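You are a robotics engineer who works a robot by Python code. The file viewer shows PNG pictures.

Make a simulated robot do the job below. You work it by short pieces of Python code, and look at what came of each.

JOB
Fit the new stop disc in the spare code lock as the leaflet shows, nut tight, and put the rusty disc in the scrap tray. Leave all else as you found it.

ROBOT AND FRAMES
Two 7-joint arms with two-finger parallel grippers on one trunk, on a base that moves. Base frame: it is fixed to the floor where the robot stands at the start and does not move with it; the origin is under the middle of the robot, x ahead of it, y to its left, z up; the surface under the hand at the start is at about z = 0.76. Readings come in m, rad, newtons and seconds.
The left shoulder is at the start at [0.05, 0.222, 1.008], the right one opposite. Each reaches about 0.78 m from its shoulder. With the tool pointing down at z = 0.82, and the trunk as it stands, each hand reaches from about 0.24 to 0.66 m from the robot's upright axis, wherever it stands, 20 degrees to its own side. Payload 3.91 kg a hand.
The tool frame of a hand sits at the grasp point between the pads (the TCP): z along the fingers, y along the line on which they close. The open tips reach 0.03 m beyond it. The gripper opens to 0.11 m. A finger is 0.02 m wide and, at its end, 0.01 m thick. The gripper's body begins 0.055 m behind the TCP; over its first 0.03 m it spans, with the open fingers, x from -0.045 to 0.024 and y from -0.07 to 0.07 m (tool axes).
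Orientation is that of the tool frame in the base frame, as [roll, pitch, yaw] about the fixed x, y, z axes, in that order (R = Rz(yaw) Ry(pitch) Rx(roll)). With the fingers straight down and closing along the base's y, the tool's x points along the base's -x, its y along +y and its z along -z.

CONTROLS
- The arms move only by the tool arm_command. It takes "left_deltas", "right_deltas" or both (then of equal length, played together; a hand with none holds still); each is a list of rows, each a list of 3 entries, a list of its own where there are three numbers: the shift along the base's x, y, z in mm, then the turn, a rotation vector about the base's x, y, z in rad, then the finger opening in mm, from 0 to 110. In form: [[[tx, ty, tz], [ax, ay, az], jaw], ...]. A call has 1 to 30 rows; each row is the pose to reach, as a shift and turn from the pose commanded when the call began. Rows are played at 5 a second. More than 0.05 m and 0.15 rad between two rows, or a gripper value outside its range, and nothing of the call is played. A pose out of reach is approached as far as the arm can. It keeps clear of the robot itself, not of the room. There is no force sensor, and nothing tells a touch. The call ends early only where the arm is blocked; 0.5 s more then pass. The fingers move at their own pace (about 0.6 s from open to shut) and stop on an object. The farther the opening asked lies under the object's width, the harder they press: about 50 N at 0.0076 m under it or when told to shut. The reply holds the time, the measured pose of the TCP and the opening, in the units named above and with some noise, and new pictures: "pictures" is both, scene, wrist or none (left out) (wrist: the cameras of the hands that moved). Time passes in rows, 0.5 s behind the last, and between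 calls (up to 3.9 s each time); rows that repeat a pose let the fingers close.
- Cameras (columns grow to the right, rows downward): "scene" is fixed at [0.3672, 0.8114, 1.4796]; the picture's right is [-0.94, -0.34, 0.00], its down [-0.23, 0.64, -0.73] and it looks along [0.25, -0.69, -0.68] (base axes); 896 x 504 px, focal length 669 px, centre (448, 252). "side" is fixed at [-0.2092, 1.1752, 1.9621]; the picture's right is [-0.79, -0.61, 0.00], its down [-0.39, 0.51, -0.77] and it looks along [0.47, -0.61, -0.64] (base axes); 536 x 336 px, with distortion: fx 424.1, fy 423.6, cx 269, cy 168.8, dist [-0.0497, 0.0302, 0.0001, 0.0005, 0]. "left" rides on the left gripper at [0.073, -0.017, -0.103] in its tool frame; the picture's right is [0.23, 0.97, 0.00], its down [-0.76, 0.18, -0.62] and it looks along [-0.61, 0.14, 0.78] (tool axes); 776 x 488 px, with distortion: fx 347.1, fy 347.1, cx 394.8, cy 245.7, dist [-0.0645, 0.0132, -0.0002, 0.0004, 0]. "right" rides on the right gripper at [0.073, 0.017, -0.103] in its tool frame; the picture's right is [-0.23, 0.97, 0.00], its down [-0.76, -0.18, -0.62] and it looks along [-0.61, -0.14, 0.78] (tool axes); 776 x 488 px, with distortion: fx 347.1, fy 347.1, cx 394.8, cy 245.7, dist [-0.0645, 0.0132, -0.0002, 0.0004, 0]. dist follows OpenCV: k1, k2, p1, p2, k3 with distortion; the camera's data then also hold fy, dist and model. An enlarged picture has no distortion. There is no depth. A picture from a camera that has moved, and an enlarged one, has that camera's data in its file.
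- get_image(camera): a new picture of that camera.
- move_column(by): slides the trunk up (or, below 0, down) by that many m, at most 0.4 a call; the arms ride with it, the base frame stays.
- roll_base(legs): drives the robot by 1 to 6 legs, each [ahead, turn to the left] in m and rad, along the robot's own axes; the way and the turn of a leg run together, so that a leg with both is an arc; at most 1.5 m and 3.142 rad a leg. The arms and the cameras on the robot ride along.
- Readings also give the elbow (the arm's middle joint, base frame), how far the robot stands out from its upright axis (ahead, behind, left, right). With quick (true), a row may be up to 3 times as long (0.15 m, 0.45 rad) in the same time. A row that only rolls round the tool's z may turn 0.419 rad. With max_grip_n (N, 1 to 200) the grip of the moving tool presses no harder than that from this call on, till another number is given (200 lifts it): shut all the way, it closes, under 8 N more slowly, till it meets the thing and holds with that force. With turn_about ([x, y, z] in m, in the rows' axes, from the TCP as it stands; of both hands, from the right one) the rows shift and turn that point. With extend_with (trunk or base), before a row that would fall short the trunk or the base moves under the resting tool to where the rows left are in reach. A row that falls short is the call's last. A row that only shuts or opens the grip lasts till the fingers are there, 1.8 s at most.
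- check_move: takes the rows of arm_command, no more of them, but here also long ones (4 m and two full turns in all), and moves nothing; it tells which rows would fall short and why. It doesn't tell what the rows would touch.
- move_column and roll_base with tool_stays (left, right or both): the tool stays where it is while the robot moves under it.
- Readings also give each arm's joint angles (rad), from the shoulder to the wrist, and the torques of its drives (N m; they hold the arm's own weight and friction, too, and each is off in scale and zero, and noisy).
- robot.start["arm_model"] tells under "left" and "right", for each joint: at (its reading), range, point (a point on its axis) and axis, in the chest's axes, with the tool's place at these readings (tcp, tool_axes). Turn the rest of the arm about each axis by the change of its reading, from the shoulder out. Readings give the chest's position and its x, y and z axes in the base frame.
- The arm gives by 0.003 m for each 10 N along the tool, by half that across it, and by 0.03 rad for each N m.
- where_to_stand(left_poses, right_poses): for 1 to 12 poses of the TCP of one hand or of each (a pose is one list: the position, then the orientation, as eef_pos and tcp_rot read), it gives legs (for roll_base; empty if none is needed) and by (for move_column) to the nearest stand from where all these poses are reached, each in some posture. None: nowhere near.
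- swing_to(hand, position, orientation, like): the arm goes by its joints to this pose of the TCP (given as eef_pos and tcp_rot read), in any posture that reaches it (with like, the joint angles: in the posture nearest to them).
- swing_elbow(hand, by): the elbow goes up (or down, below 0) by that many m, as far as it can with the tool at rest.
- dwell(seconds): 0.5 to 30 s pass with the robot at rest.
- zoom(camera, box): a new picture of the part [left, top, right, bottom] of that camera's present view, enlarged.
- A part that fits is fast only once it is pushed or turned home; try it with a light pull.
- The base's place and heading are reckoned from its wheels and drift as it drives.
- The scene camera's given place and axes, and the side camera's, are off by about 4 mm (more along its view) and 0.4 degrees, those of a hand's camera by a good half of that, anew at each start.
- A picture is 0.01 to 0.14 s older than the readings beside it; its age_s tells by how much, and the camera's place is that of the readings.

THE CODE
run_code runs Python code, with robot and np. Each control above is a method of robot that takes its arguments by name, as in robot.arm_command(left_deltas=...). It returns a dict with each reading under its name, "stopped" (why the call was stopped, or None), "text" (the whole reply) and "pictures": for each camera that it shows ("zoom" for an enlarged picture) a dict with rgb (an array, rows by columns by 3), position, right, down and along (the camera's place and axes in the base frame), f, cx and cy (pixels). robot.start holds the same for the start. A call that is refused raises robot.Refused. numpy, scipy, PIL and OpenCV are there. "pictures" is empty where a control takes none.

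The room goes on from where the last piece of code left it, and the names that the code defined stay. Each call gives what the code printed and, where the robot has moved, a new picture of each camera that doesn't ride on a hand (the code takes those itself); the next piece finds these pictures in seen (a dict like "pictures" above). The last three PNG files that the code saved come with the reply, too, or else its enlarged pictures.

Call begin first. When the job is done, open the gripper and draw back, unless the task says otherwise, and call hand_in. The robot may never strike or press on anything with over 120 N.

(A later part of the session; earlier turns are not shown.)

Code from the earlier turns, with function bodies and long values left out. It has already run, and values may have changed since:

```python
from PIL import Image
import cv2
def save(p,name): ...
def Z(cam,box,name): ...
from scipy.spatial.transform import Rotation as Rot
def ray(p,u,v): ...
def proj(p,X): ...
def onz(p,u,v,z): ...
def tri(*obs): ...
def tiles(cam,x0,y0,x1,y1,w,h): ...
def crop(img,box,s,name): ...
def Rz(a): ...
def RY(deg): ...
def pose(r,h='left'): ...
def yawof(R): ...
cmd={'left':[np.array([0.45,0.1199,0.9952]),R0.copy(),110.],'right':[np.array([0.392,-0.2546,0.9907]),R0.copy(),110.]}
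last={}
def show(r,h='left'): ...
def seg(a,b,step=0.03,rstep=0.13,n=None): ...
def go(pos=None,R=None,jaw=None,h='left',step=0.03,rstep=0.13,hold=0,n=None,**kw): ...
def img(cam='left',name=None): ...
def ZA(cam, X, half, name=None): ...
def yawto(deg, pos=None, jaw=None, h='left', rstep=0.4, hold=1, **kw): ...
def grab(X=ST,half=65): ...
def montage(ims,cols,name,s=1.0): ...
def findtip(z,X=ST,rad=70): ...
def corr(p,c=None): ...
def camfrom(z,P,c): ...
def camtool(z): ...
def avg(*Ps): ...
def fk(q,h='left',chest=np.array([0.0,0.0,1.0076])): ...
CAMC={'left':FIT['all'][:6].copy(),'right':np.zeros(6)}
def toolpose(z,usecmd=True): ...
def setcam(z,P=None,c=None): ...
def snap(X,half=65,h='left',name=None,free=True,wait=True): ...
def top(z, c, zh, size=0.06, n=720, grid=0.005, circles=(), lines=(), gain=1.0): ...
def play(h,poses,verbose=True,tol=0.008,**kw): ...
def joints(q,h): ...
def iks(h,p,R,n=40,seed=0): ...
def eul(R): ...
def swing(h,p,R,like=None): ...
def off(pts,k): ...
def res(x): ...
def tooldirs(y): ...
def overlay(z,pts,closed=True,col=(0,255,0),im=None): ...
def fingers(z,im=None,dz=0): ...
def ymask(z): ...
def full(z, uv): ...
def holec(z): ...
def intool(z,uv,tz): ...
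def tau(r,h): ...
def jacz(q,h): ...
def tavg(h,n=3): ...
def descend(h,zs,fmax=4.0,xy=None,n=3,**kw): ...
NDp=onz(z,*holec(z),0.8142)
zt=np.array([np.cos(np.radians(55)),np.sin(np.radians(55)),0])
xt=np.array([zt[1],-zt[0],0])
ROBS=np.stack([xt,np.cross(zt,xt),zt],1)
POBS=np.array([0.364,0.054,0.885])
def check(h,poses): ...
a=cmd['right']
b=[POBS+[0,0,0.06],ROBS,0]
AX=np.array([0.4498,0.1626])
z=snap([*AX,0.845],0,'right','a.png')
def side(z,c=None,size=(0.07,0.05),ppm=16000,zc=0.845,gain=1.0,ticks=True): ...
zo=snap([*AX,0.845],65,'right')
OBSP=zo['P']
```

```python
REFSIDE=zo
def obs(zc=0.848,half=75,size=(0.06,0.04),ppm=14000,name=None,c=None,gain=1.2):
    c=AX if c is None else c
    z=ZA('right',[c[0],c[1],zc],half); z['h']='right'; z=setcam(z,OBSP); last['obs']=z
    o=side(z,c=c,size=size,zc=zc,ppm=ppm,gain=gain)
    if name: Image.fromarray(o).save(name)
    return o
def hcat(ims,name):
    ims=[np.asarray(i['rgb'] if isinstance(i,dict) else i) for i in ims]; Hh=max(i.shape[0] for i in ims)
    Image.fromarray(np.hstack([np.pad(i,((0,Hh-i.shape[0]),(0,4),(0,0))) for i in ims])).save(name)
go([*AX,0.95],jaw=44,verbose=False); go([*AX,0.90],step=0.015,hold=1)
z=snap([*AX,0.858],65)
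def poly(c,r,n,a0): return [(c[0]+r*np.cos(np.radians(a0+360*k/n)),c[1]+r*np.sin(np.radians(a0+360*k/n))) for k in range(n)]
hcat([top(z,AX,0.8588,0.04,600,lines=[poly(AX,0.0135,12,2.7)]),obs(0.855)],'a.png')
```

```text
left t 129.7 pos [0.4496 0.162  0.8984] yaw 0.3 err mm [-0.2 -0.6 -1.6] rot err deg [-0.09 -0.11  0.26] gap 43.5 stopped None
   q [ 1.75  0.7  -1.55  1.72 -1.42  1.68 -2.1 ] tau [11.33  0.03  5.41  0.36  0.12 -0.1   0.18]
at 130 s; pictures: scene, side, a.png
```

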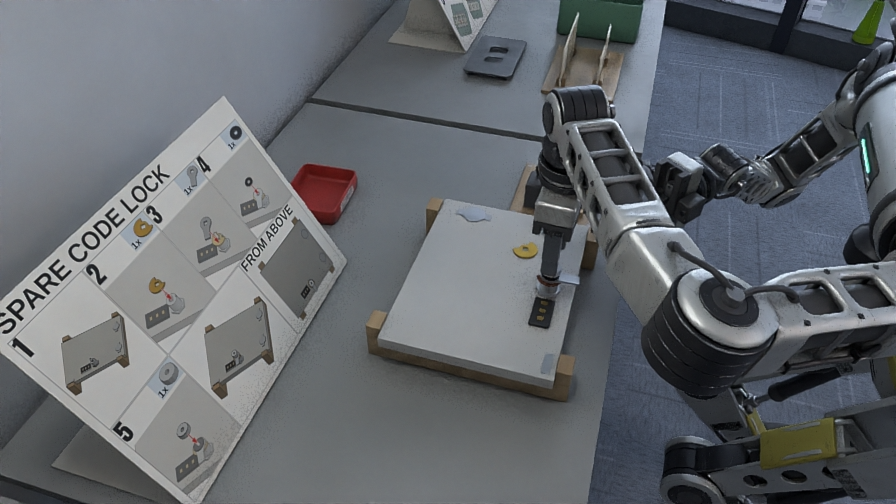

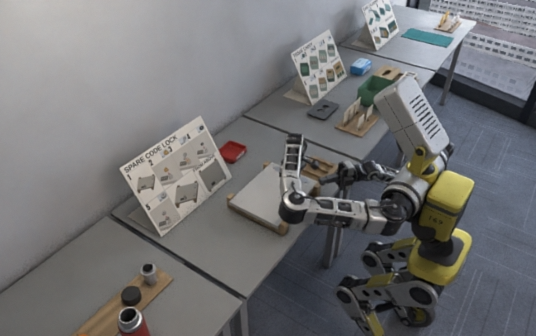

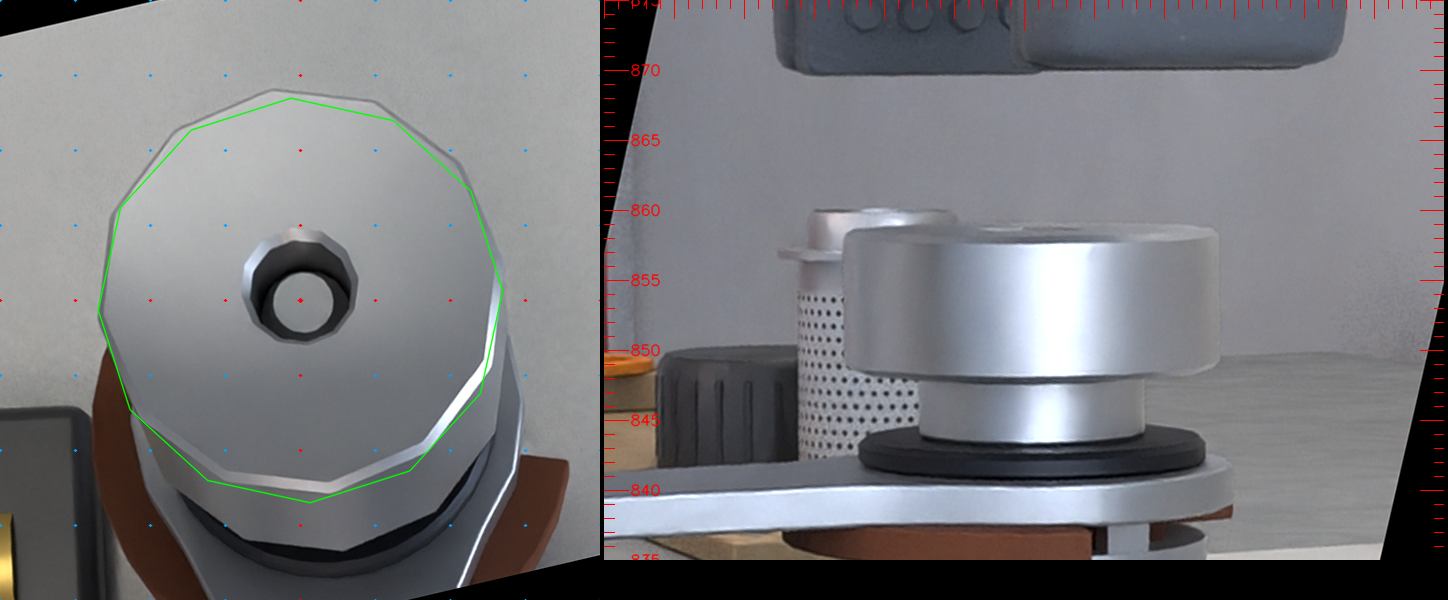

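```python
CAMC['left'][2]+=0.0022
yawto(-37.2)
go([*AX,0.8795],step=0.007,hold=1)
z0=snap([*AX,0.855],80)
go(jaw=0,hold=3,max_grip_n=50)
o1=obs(0.850)
for y in [-32,-27,-17,-7.2]:
    r=yawto(y,rstep=0.06); show(r)
z1=snap([*AX,0.855],80,free=False)
hcat([Image.fromarray(fingers(z0)),z1],'a.png'); hcat([o1,obs(0.850)],'b.png')
```

```text
left t 132.0 pos [0.4496 0.1632 0.88  ] yaw -37.0 err mm [-0.2  0.6  0.5] rot err deg [-0.17 -0.16  0.21] gap 43.5 stopped None
   q [ 1.7   0.71 -1.54  1.74 -1.46  1.66 -2.75] tau [11.31 -0.52  5.69  0.1   0.08 -0.01  0.16]
left t 133.7 pos [0.4495 0.163  0.8802] yaw -37.0 err mm [-0.3  0.4  0.7] rot err deg [-0.17 -0.16  0.21] gap 25.7 stopped None
   q [ 1.7   0.71 -1.54  1.74 -1.46  1.66 -2.75] tau [11.74 -0.32  6.06 -0.2   0.03  0.    0.14]
left t 135.0 pos [0.4495 0.1629 0.8803] yaw -31.8 err mm [-0.3  0.3  0.8] rot err deg [-0.11 -0.    0.17] gap 25.7 stopped None
   q [ 1.7   0.71 -1.54  1.74 -1.46  1.66 -2.66] tau [13.55 -1.12  7.16 -0.42  0.16 -0.28  0.27]
left t 135.8 pos [0.4495 0.1629 0.8803] yaw -27.2 err mm [-0.3  0.3  0.8] rot err deg [-0.19 -0.16 -0.19] gap 25.7 stopped None
   q [ 1.7   0.71 -1.54  1.74 -1.46  1.66 -2.58] tau [12.76  0.08  6.7  -0.06 -0.03 -0.12  0.39]
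left t 136.7 pos [0.4494 0.1629 0.8803] yaw -17.3 err mm [-0.4  0.3  0.8] rot err deg [-0.1  -0.03 -0.28] gap 25.7 stopped None
   q [ 1.7   0.71 -1.54  1.74 -1.46  1.66 -2.4 ] tau [13.05 -0.09  6.3  -0.37  0.   -0.01  0.3 ]
left t 137.8 pos [0.4494 0.1629 0.8803] yaw -7.0 err mm [-0.4  0.3  0.8] rot err deg [-0.05 -0.11  0.18] gap 25.7 stopped None
   q [ 1.74  0.7  -1.59  1.74 -1.43  1.64 -2.23] tau [12.15 -0.01  7.1  -0.59 -0.02 -0.08  0.31]
at 138 s; pictures: scene, side, a.png, b.png
```

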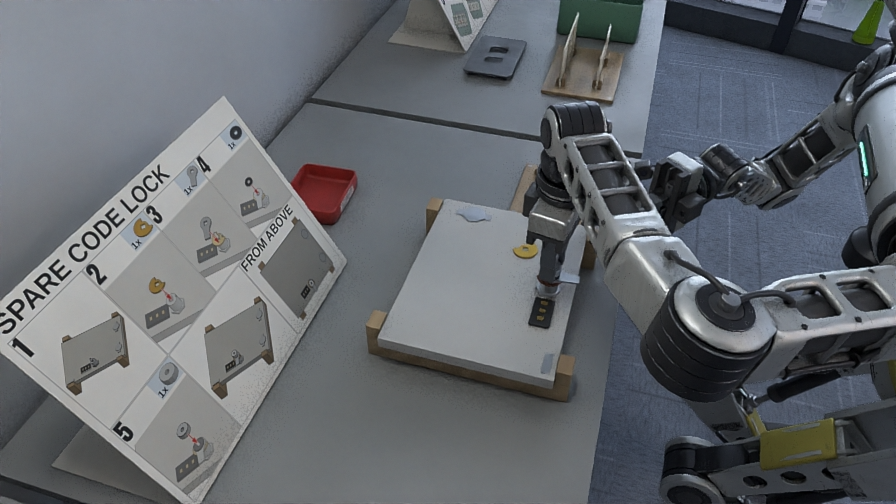

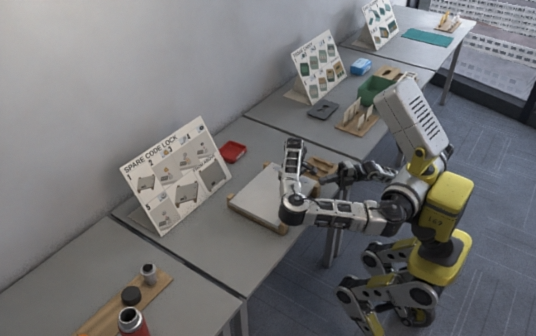

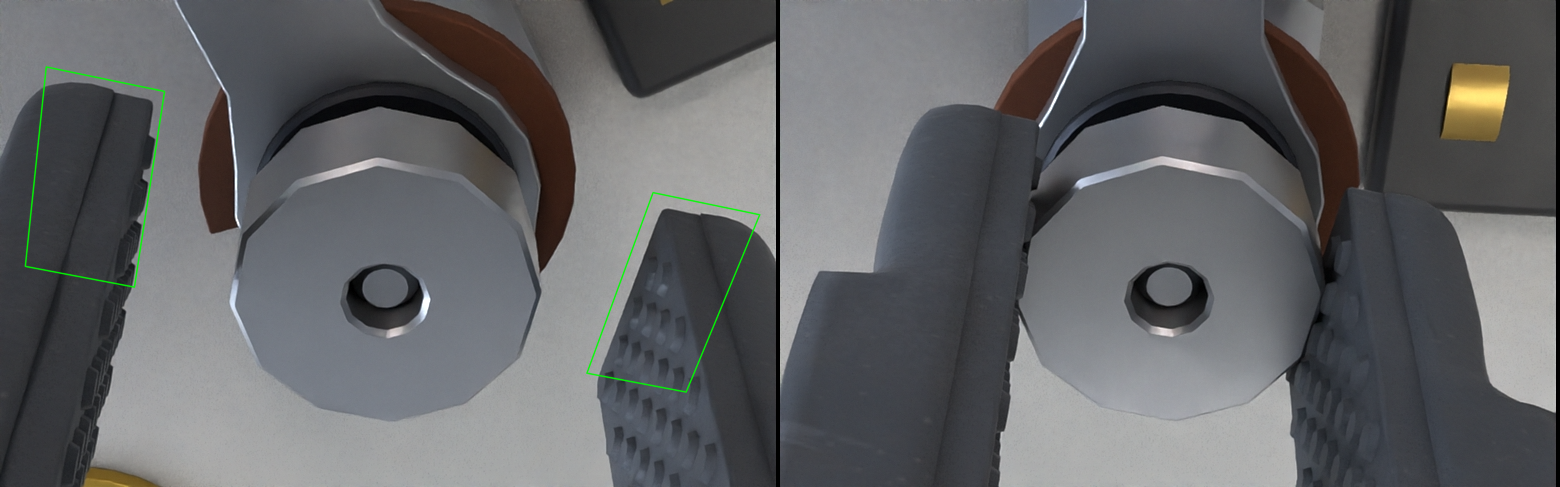

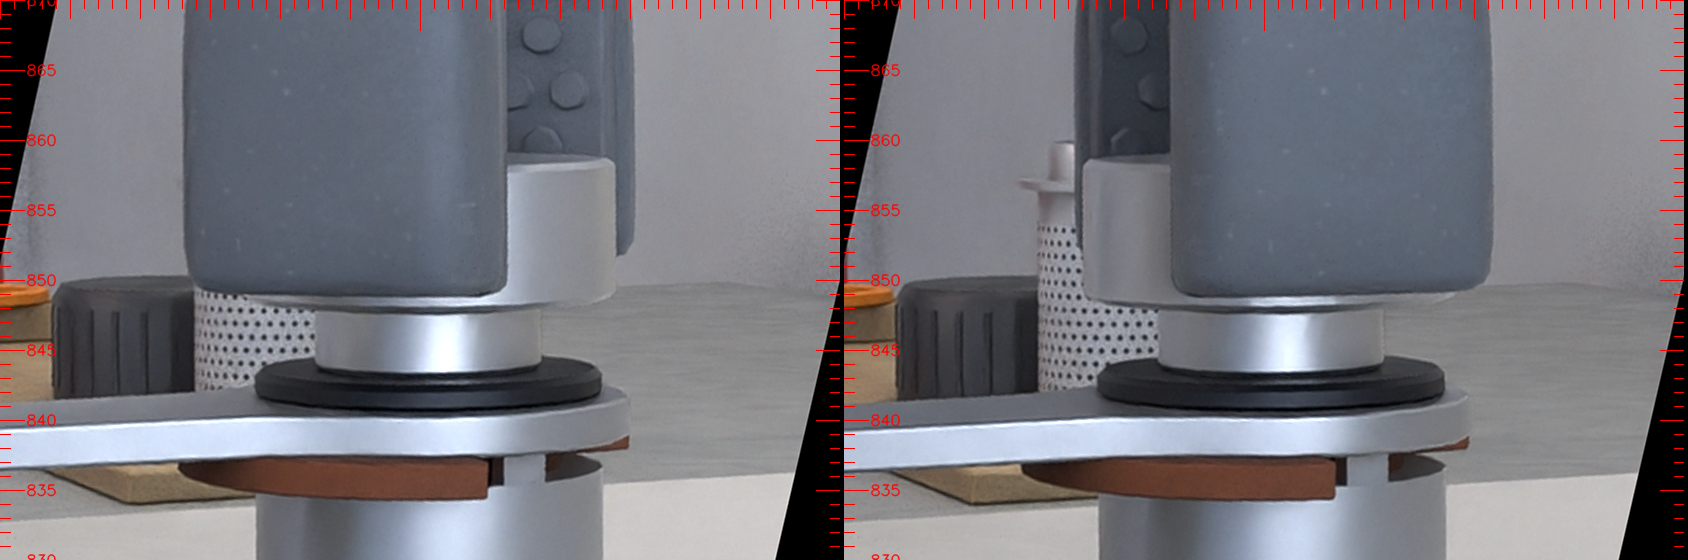

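```python
print(intool(z0,(386,299),0.0215)*1000, intool(z0,(153,100),0.03)*1000, intool(z0,(664,209),0.03)*1000, z0['P'][0])
oo=[]
for y in [70,160,250]:
    r=yawto(y,rstep=0.15); show(r); oo.append(obs(0.850,size=(0.04,0.03)))
hcat(oo,'a.png')
```

```text
[-0.8363  0.0282 21.5   ] [  8.9625 -22.5549  30.    ] [ 8.6125 23.2757 30.    ] [0.4497 0.1629 0.8794]
left t 140.6 pos [0.4503 0.1619 0.8802] yaw 69.9 err mm [ 0.5 -0.7  0.7] rot err deg [ 0.08 -0.12 -0.07] gap 25.7 stopped None
   q [ 1.76  0.7  -1.62  1.74 -1.42  1.62 -0.88] tau [12.71 -0.57  6.36 -0.74  0.01  0.    0.31]
left t 143.2 pos [0.4505 0.162  0.8804] yaw 160.3 err mm [ 0.7 -0.6  0.9] rot err deg [0.18 0.06 0.35] gap 25.7 stopped None
   q [ 1.82  0.7  -1.7   1.74 -1.38  1.57  0.68] tau [12.92 -0.37  6.56 -0.31 -0.04 -0.07  0.17]
left t 145.8 pos [0.4505 0.1622 0.8806] yaw -109.9 err mm [ 0.7 -0.4  1.1] rot err deg [-0.07 -0.01  0.13] gap 25.7 stopped None
   q [ 1.9   0.69 -1.8   1.73 -1.32  1.52  2.23] tau [12.89 -1.    5.95 -1.   -0.06 -0.03  0.23]
at 146 s; pictures: scene, side, a.png
```

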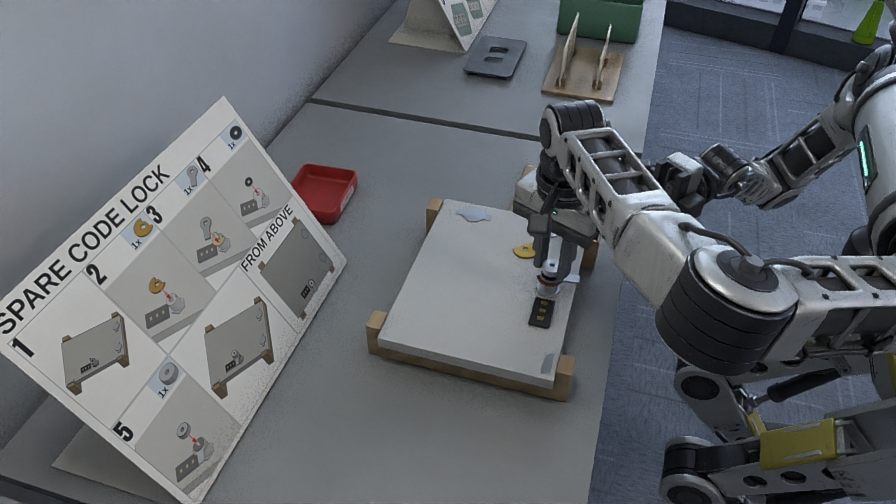

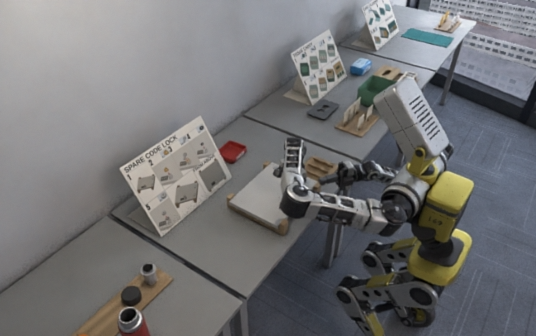

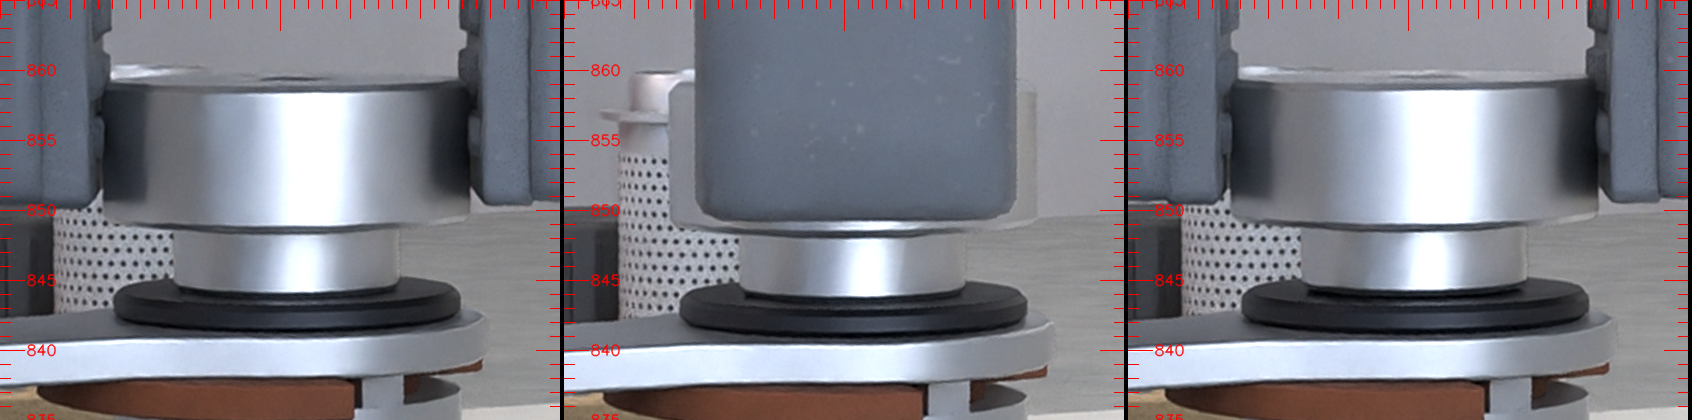

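```python
CAMC['left'][2]=0.0007
def shiftcam(z,dx,dz):
    d=AX-z['position'][:2]; d/=np.linalg.norm(d); rt=np.array([d[1],-d[0],0])
    q=dict(z); q['position']=z['position']-dx*rt-np.array([0,0,dz]); return q
REF=shiftcam(setcam(REFSIDE,OBSP),0.00065,0.0007)
def grad(o):
    g=cv2.GaussianBlur(cv2.cvtColor(o,cv2.COLOR_RGB2GRAY).astype(np.float32),(0,0),1.5)
    return np.minimum(np.hypot(cv2.Sobel(g,cv2.CV_32F,1,0),cv2.Sobel(g,cv2.CV_32F,0,1)),40)
TPL=grad(side(REF,size=(0.034,0.020),zc=0.817,ticks=False))
def obs(zc=0.848,half=75,size=(0.06,0.04),ppm=14000,name=None,gain=1.2):
    z=ZA('right',[*AX,0.842],half); z['h']='right'; z=setcam(z,OBSP)
    g=grad(side(z,size=(0.044,0.030),zc=0.817,ticks=False)); m=cv2.matchTemplate(g,TPL,cv2.TM_CCOEFF_NORMED)
    _,sc,_,loc=cv2.minMaxLoc(m); dx=(loc[0]-(g.shape[1]-TPL.shape[1])/2)/16000; dz=-(loc[1]-(g.shape[0]-TPL.shape[0])/2)/16000
    if sc<0.5: print('weak registration',sc,dx,dz)
    z=shiftcam(z,dx,dz); last['obs']=z; last['reg']=(sc,dx,dz)
    o=side(z,size=size,zc=zc,ppm=ppm,gain=gain)
    if name: Image.fromarray(o).save(name)
    return o
r=yawto(262.8,rstep=0.15)
go(jaw=40,hold=2)
o=obs(0.848,size=(0.04,0.03),ppm=20000); print(last['reg'])
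hcat([side(REF,size=(0.04,0.03),ppm=20000,zc=0.848,gain=1.2),o],'a.png')
```

```text
left t 148.1 pos [0.45   0.1609 0.8787] yaw -97.2 err mm [ 0.2 -1.7 -0.8] rot err deg [-0.1   0.1   0.05] gap 40.4 stopped None
   q [ 1.91  0.69 -1.81  1.74 -1.32  1.51  2.46] tau [11.48 -0.28  5.5  -0.42  0.14 -0.05  0.14]
(0.8850088119506836, 0.000625, 0.0005)
at 148 s; pictures: scene, side, a.png
```

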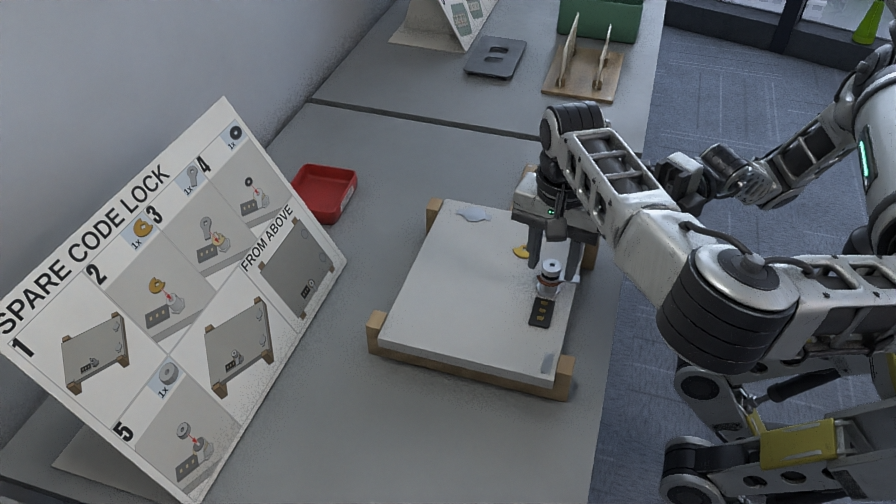

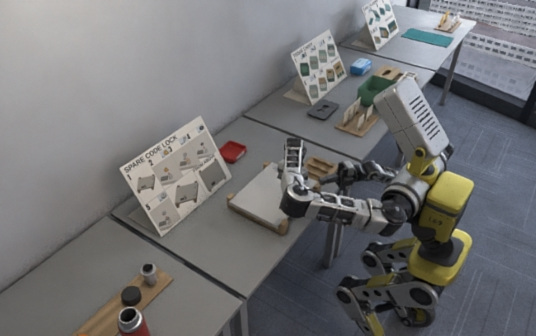

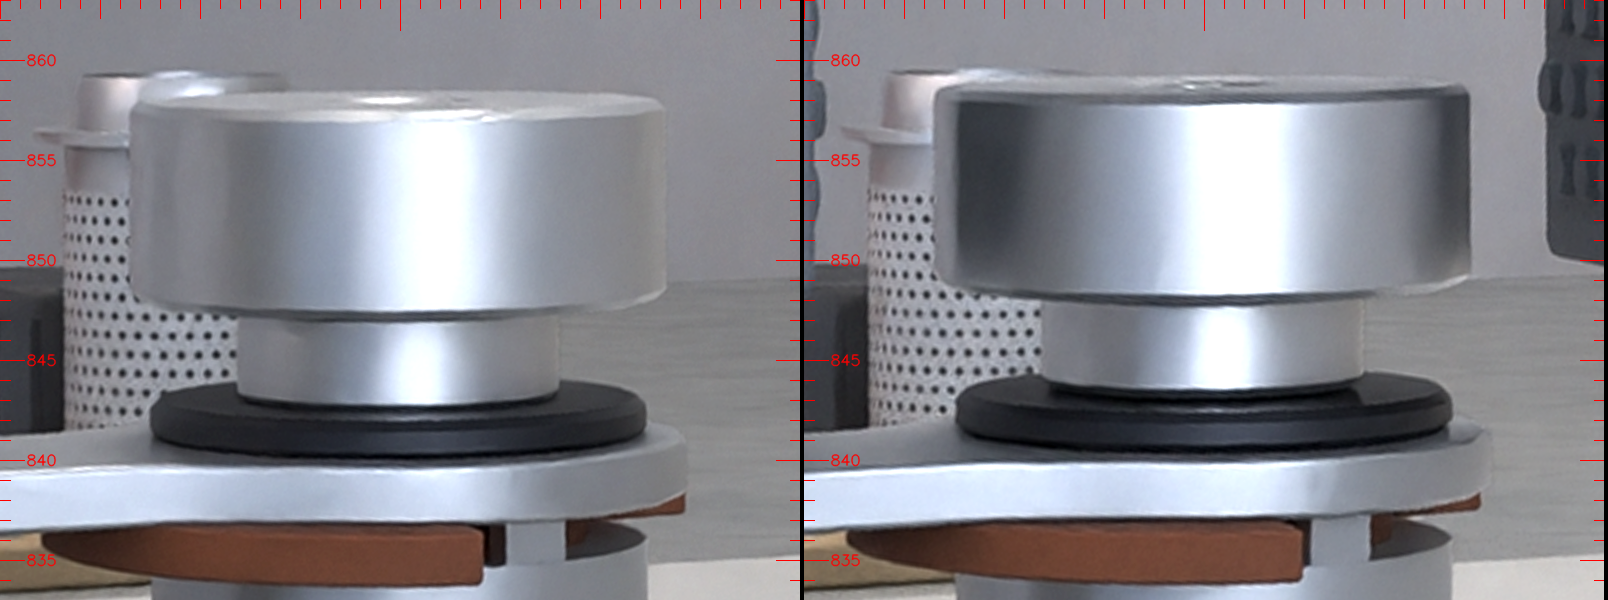

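```python
def screw(deg,dz,h='left',rstep=0.14,hold=1,**kw):
    y0=cmd[h+'_yaw']; a=cmd[h]; n=max(1,int(np.ceil(abs(np.radians(deg-y0))/rstep)))
    P=[(a[0]+[0,0,dz*k/n],RY(y0+(deg-y0)*k/n),a[2]) for k in range(1,n+1)]
    for i in range(0,n,20):
        ch=P[i:i+20]
        if i+20>=n: ch=ch+[ch[-1]]*hold
        r=play(h,ch,verbose=False,**kw)
    cmd[h+'_yaw']=deg; return r
TOT=300.
def unstroke(bias=0.0007):
    global TOT
    yawto(-37.2)
    go([*AX,0.8790+TOT/360*0.001],verbose=False,hold=1)
    go(jaw=0,hold=3,max_grip_n=30,verbose=False)
    go(cmd['left'][0]+[0,0,bias],verbose=False)
    r=screw(112.8,0.00042); show(r)
    r=screw(262.8,0.00042); show(r); TOT+=300
    o1=obs(0.852,size=(0.04,0.03),ppm=14000)
    r=go(cmd['left'][0]+[0,0,0.002],hold=1)
    o2=obs(0.852,size=(0.04,0.03),ppm=14000)
    return o1,o2
hcat(unstroke(),'a.png')
```

```text
left t 159.2 pos [0.4487 0.1621 0.8815] yaw 113.0 err mm [-1.1 -0.5  0.5] rot err deg [-0.12 -0.15  0.22] gap 24.1 stopped None
   q [ 1.79  0.7  -1.66  1.74 -1.4   1.6  -0.14] tau [12.98  0.48  5.82 -0.69  0.02  0.46  0.18]
left t 163.3 pos [0.4492 0.1621 0.8822] yaw -96.9 err mm [-0.6 -0.5  0.8] rot err deg [0.23 0.01 0.28] gap 24.1 stopped None
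   q [ 1.92  0.68 -1.82  1.74 -1.31  1.51  2.46] tau [12.79 -1.66  5.99  0.09  0.66 -0.05  0.16]
left t 163.7 pos [0.4492 0.162  0.8822] yaw -97.0 err mm [-0.6 -0.6 -1.2] rot err deg [0.23 0.01 0.16] gap 24.1 stopped None
   q [ 1.92  0.68 -1.82  1.74 -1.31  1.51  2.46] tau [14.07 -0.11  8.11 -1.43  0.23  0.08  0.14]
at 164 s; pictures: scene, side, a.png
```

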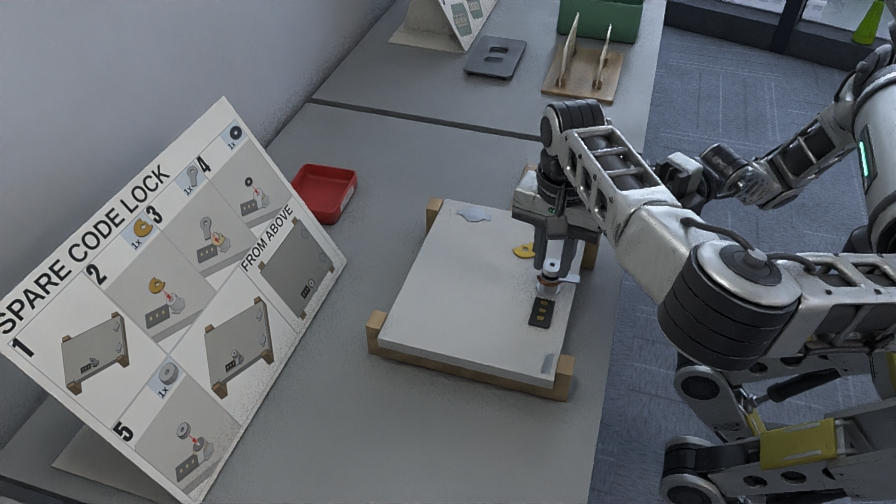

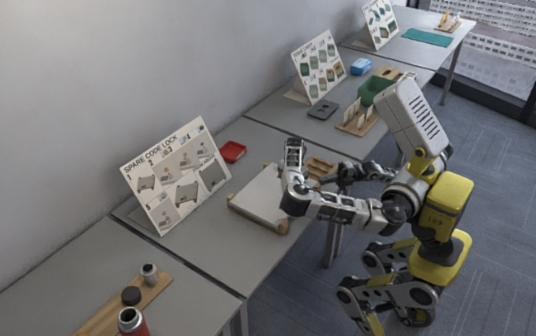

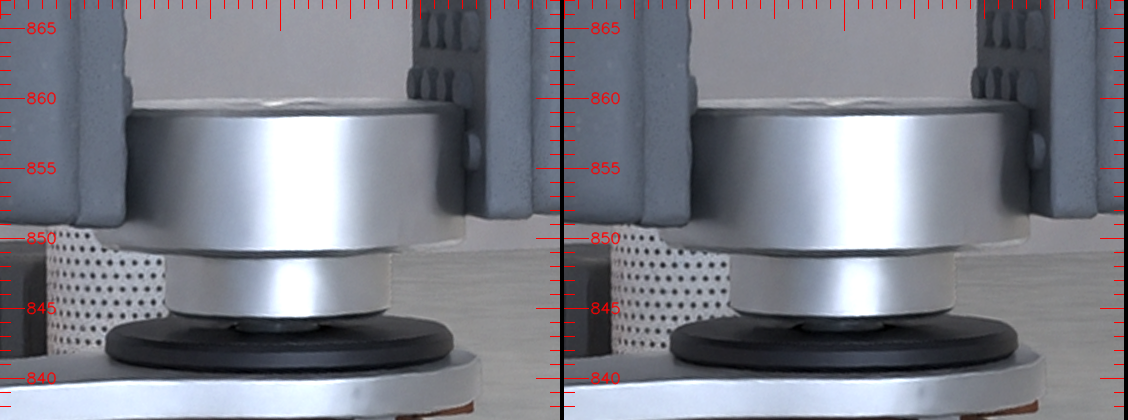

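```python
def release_nut():
    go([*AX,0.8790+TOT/360*0.001],verbose=False); go(jaw=40,hold=2,verbose=False)
oo=[]
for k in range(2):
    release_nut(); o=unstroke(); oo.append(o[1])
    e=pose(last['r'])[0][2]-cmd['left'][0][2]; print('TOT',TOT,'z err',e)
    if e>-0.0007: break
hcat(oo,'a.png')
```

```text
left t 176.0 pos [0.4499 0.1616 0.8816] yaw 112.9 err mm [ 0.1 -1.  -0.2] rot err deg [ 0.   -0.16  0.11] gap 26.1 stopped None
   q [ 1.78  0.7  -1.65  1.74 -1.41  1.6  -0.13] tau [11.48 -0.72  5.65 -0.23  0.11  0.03  0.27]
left t 180.1 pos [0.4498 0.162  0.8819] yaw -96.9 err mm [ 0.  -0.6 -0.3] rot err deg [-0.1   0.1   0.28] gap 26.0 stopped None
   q [ 1.92  0.68 -1.82  1.73 -1.31  1.51  2.45] tau [13.08 -1.22  6.41 -1.29  0.1  -0.12  0.21]
left t 180.5 pos [0.4498 0.162  0.8819] yaw -96.9 err mm [ 0.  -0.6 -2.3] rot err deg [-0.1   0.1   0.28] gap 26.0 stopped None
   q [ 1.92  0.68 -1.82  1.73 -1.31  1.51  2.45] tau [12.82 -0.31  7.79 -1.56 -0.17 -0.11  0.11]
TOT 900.0 z err -0.002306666666666679
left t 192.2 pos [0.4499 0.1633 0.883 ] yaw 113.1 err mm [0.1 0.7 0.4] rot err deg [ 0.24 -0.12  0.28] gap 24.3 stopped None
   q [ 1.78  0.7  -1.64  1.74 -1.4   1.61 -0.14] tau [12.48 -0.88  5.33 -0.19  0.09 -0.07  0.24]
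left t 196.3 pos [0.45   0.1617 0.8842] yaw -97.0 err mm [ 0.2 -0.9  1.2] rot err deg [-0.23 -0.01  0.16] gap 24.3 stopped None
   q [ 1.92  0.69 -1.81  1.74 -1.31  1.51  2.46] tau [11.86 -0.85  4.95 -0.99  0.11  0.09  0.22]
left t 196.7 pos [0.45   0.1618 0.8842] yaw -97.1 err mm [ 0.2 -0.8 -0.8] rot err deg [-0.35  0.01  0.11] gap 24.3 stopped None
   q [ 1.92  0.69 -1.81  1.74 -1.31  1.51  2.46] tau [13.01  0.41  6.14 -0.72 -0.13  0.57  0.16]
TOT 1200.0 z err -0.0008399999999999519
at 197 s; pictures: scene, side, a.png
```

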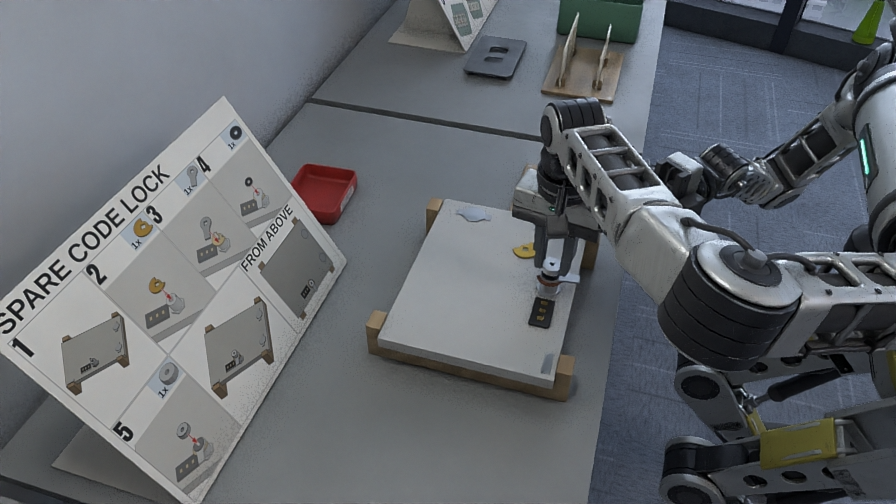

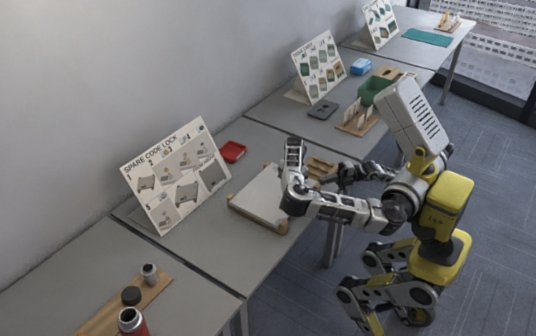

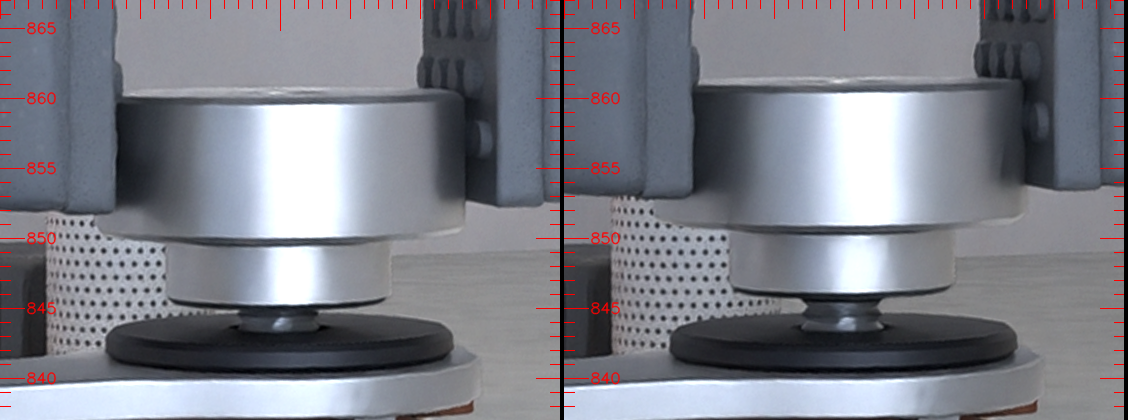

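```python
def unstroke(bias=0.0005):
    global TOT
    yawto(-37.2)
    go([*AX,0.8786+TOT/360*0.001],verbose=False,hold=1)
    go(jaw=0,hold=3,max_grip_n=30,verbose=False)
    go(cmd['left'][0]+[0,0,bias],verbose=False)
    r=screw(262.8,0.00084); TOT+=300; za=pose(r)[0][2]; t7=tau(r,'left')[6]
    r=go(cmd['left'][0]+[0,0,0.0025],hold=2,verbose=False); zb=pose(r)[0][2]
    print('TOT',TOT,'z %.4f -> %.4f cmd %.4f gap %.1f t7 %.2f'%(za,zb,cmd['left'][0][2],r['left_finger_gap']*1000,t7))
    return obs(0.856,size=(0.04,0.035),ppm=10000),zb-za
oo=[]
for k in range(4):
    release_nut(); o,d=unstroke(); oo.append(o)
    if d>0.0012: break
hcat(oo,'a.png')
```

```text
TOT 1500.0 z 0.8834 -> 0.8855 cmd 0.8858 gap 25.9 t7 0.23
at 213 s; pictures: scene, side, a.png
```

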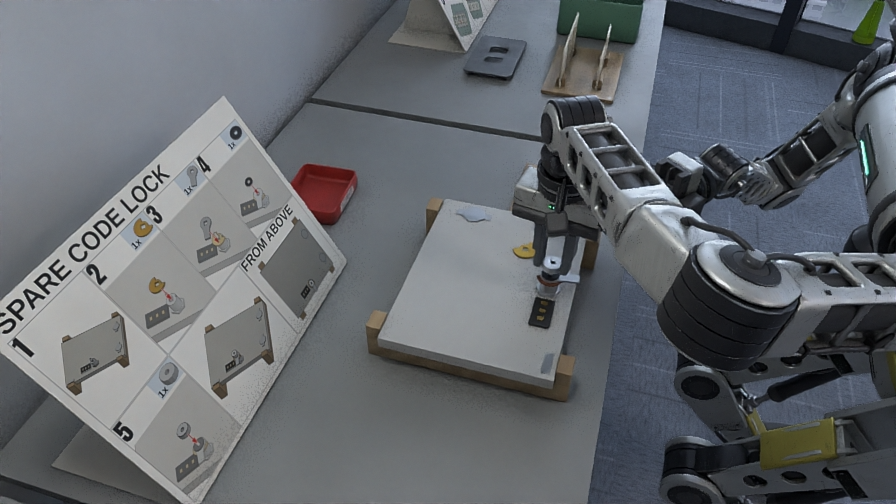

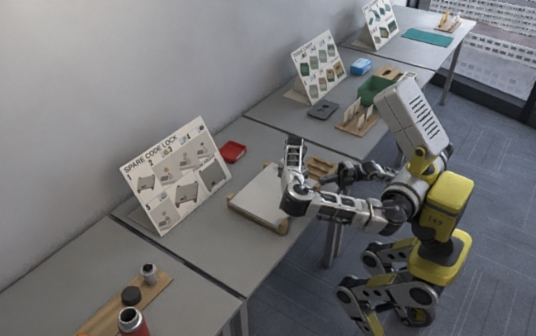

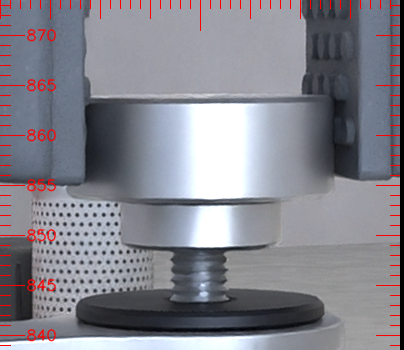

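```python
for zz in [0.888,0.891,0.895,0.900]:
    r=go([*AX,zz],hold=1,step=0.002)
    if pose(r)[0][2]-zz<-0.002: break
zn=snap([*AX,0.875],80)
hcat([obs(0.858,size=(0.04,0.05),ppm=14000),zn],'a.png')
```

```text
left t 213.8 pos [0.45   0.1604 0.8894] yaw -97.4 err mm [ 0.2 -2.2  1.4] rot err deg [ 0.11 -0.05 -0.18] gap 25.9 stopped None
   q [ 1.92  0.68 -1.8   1.73 -1.31  1.53  2.45] tau [11.77 -0.96  5.94 -0.75  0.09  0.01  0.16]
left t 214.5 pos [0.4498 0.1604 0.8907] yaw -97.4 err mm [ 0.  -2.2 -0.3] rot err deg [ 0.11 -0.05 -0.18] gap 25.9 stopped None
   q [ 1.92  0.68 -1.79  1.73 -1.3   1.53  2.45] tau [11.17 -1.4   5.61 -1.4   0.07 -0.06  0.21]
left t 215.2 pos [0.45   0.1625 0.8957] yaw -97.4 err mm [ 0.2 -0.1  0.7] rot err deg [ 0.17 -0.06 -0.18] gap 25.9 stopped None
   q [ 1.93  0.68 -1.79  1.72 -1.3   1.54  2.45] tau [11.52 -0.06  5.6  -0.98  0.08 -0.01  0.15]
left t 216.1 pos [0.4504 0.1633 0.9005] yaw -97.4 err mm [0.6 0.7 0.5] rot err deg [ 0.17 -0.06 -0.18] gap 25.9 stopped None
   q [ 1.94  0.68 -1.78  1.72 -1.29  1.55  2.45] tau [11.96 -1.02  5.94 -1.15  0.13  0.09  0.12]
at 217 s; pictures: scene, side, a.png
```

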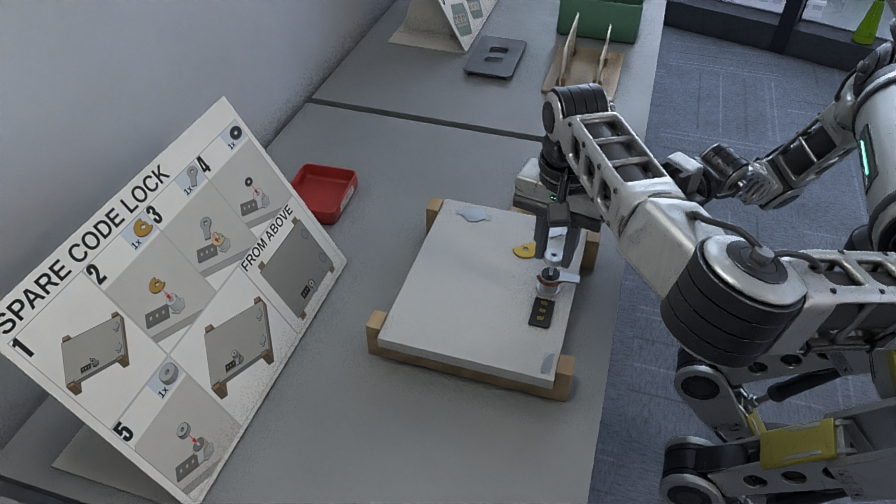

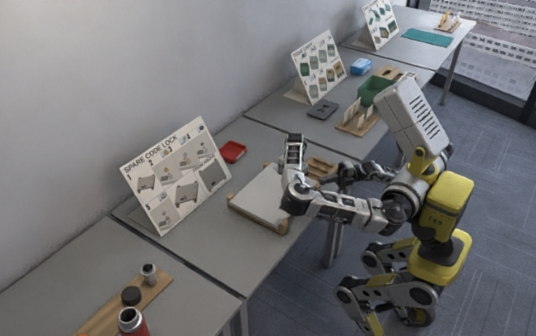

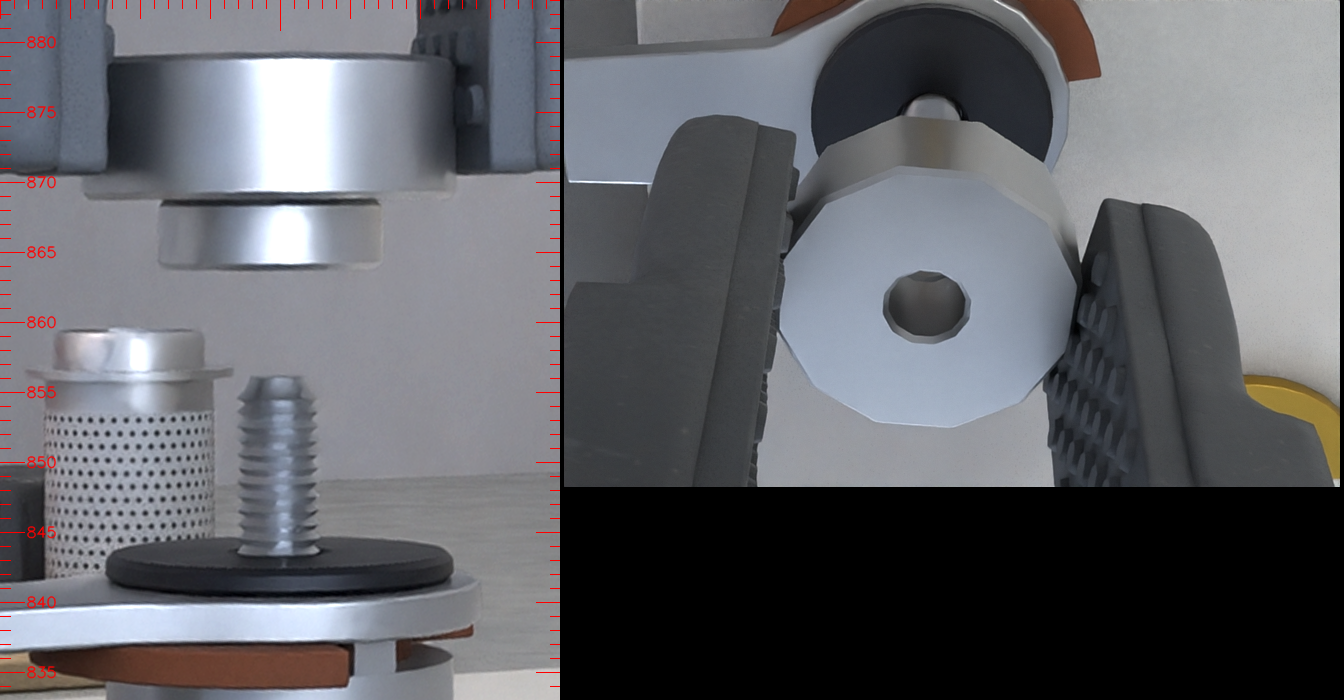

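```python
NUTP=np.array([0.545,0.160])
go([*AX,0.91],verbose=False); go([*NUTP,0.90],verbose=False,step=0.02); go([*NUTP,0.854],step=0.01,hold=1)
print(descend('left',[0.852,0.850,0.849,0.848,0.847,0.846],fmax=2.5))
```

```text
left t 220.2 pos [0.5451 0.1598 0.8548] yaw -97.4 err mm [ 0.1 -0.2  0.8] rot err deg [ 0.17 -0.06 -0.18] gap 25.9 stopped None
   q [ 1.79  0.47 -1.83  1.24 -1.34  1.49  2.18] tau [13.34  0.39  5.03  0.06 -0.01 -0.14  0.19]
0.8520 [0.5456 0.1615 0.8531] Fz -0.0 [13.87 -0.21  5.2  -0.51  0.05 -0.    0.15]
0.8500 [0.5454 0.1597 0.8496] Fz -0.3 [14.1   0.05  5.12 -0.76  0.06 -0.03  0.15]
0.8490 [0.5449 0.1603 0.8495] Fz -0.1 [13.84  0.09  5.33 -0.76  0.06 -0.02  0.17]
0.8480 [0.5449 0.1596 0.8486] Fz 1.1 [13.21 -0.04  5.08 -0.58  0.08  0.01  0.16]
0.8470 [0.5449 0.1596 0.8486] Fz 2.4 [12.63 -0.5   4.6  -0.39  0.09  0.01  0.17]
0.8460 [0.5449 0.1596 0.8486] Fz 3.8 [11.84 -0.28  4.31 -0.47  0.09 -0.06  0.16]
(0.846, np.float64(3.841001410973715))
at 232 s; pictures: scene, side
```

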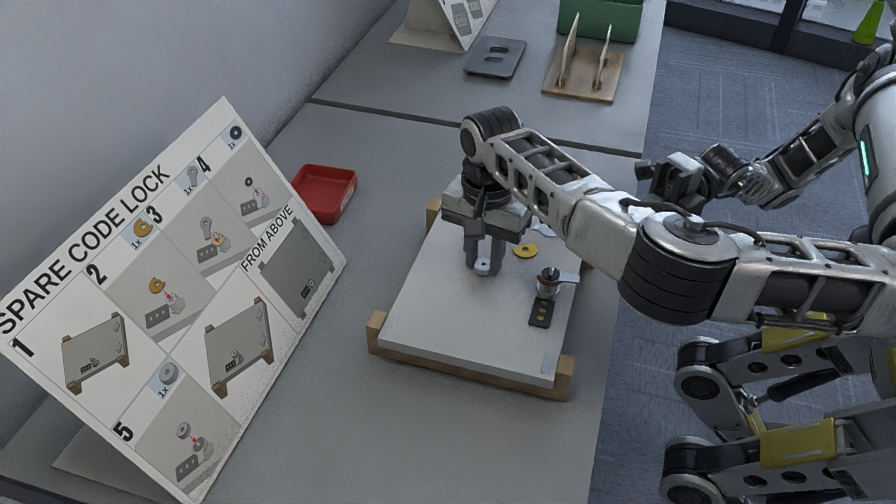

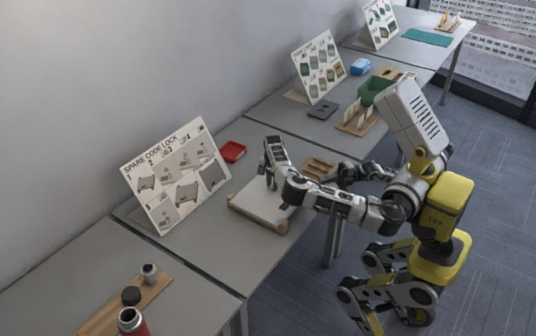

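```python
go([*NUTP,0.8482],verbose=False); go(jaw=40,hold=2,verbose=False); go([*NUTP,0.88],step=0.01,verbose=False)
zn=snap([*NUTP,0.827],65)
go([*NUTP,0.91],verbose=False); yawto(250); go([*AX,0.91],jaw=33,verbose=False); go([*AX,0.874],step=0.01,hold=1)
z=snap([*AX,0.845],65)
hcat([top(zn,NUTP,0.827,0.04,487),fingers(z)],'a.png'); obs(0.846,size=(0.06,0.025),ppm=20000,name='b.png');
```

```text
left t 238.7 pos [0.4508 0.1616 0.8726] yaw -109.9 err mm [ 1.  -1.  -1.4] rot err deg [0.21 0.08 0.07] gap 33.3 stopped None
   q [ 1.88  0.69 -1.8   1.74 -1.34  1.51  2.24] tau [11.02  0.05  5.42 -1.02  0.01  0.01  0.15]
at 239 s; pictures: scene, side, a.png, b.png
```

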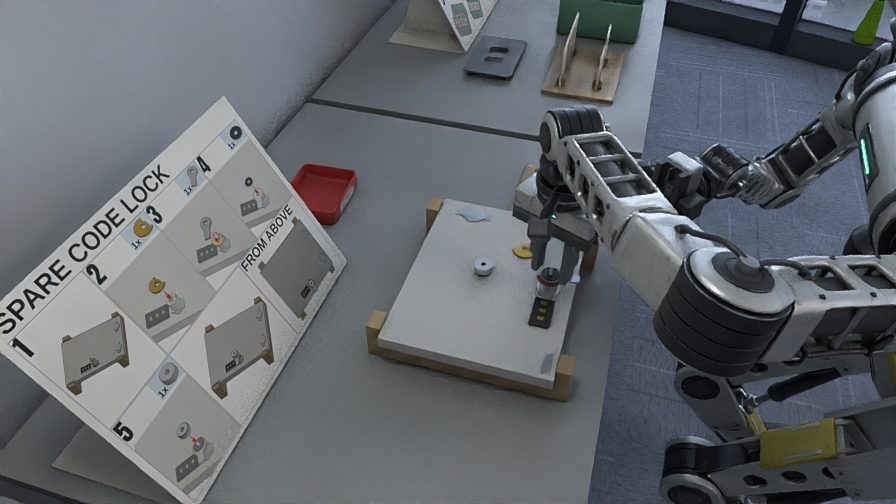

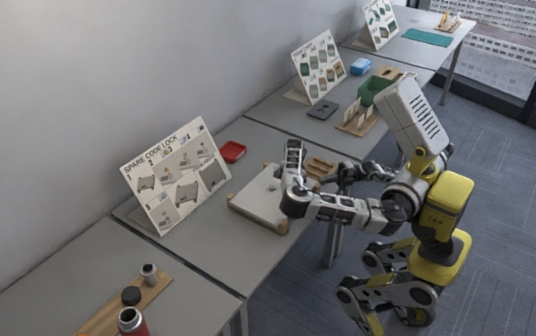

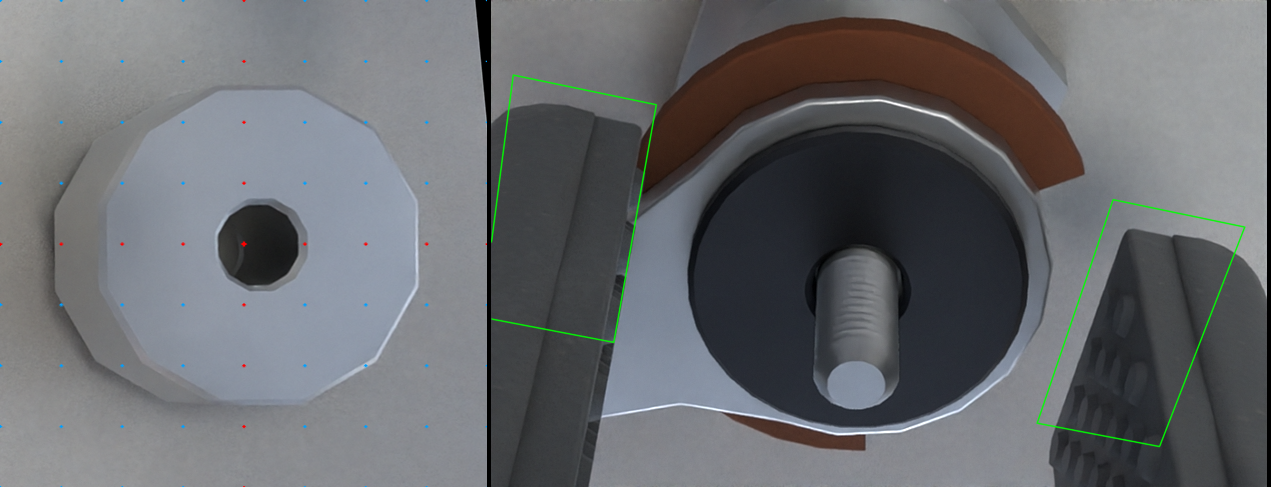

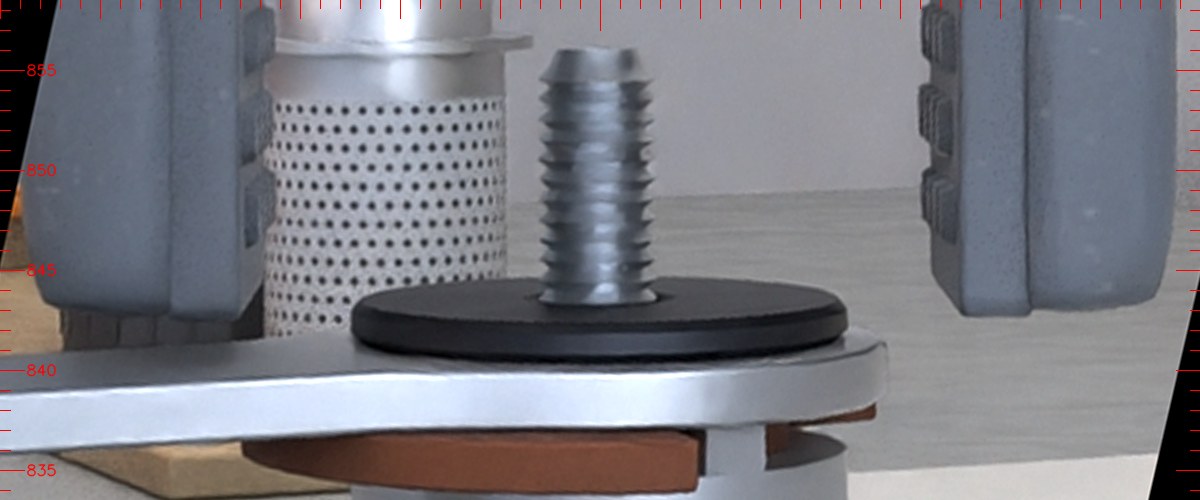

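```python
CAMC['left'][2]=0.0033
print(descend('left',[0.8725,0.8715,0.8708],fmax=2.0))
o1=obs(0.846,size=(0.05,0.02),ppm=16000)
go([*AX,0.8713],verbose=False)
go(jaw=0,hold=4,max_grip_n=15)
o2=obs(0.846,size=(0.05,0.02),ppm=16000)
go([*AX,0.876],step=0.002,hold=1)
o3=obs(0.846,size=(0.05,0.02),ppm=16000)
Image.fromarray(np.vstack([o1,o2,o3])).save('a.png')
```

```text
0.8725 [0.4504 0.1623 0.8735] Fz -0.0 [11.47 -0.74  5.77 -0.71  0.06  0.    0.16]
0.8715 [0.449  0.1624 0.8715] Fz 0.2 [11.32 -0.73  5.83 -0.55  0.04 -0.01  0.2 ]
0.8708 [0.449  0.1624 0.8711] Fz 2.1 [10.63 -1.18  5.24 -0.43  0.08 -0.04  0.2 ]
(0.8708, np.float64(2.0601113158654134))
left t 251.2 pos [0.4519 0.1623 0.8721] yaw -109.8 err mm [ 2.1 -0.3  0.8] rot err deg [-0.07 -0.37  0.19] gap 24.0 stopped None
   q [ 1.88  0.69 -1.8   1.74 -1.35  1.5   2.24] tau [10.11 -0.41  4.85  0.29  0.58  0.77  0.22]
left t 253.8 pos [0.4508 0.1628 0.8754] yaw -109.9 err mm [ 1.   0.2 -0.6] rot err deg [ 0.   -0.16  0.07] gap 22.4 stopped None
   q [ 1.88  0.69 -1.79  1.74 -1.34  1.51  2.24] tau [11.68 -1.13  6.15 -0.95  0.04  0.03  0.13]
at 254 s; pictures: scene, side, a.png
```

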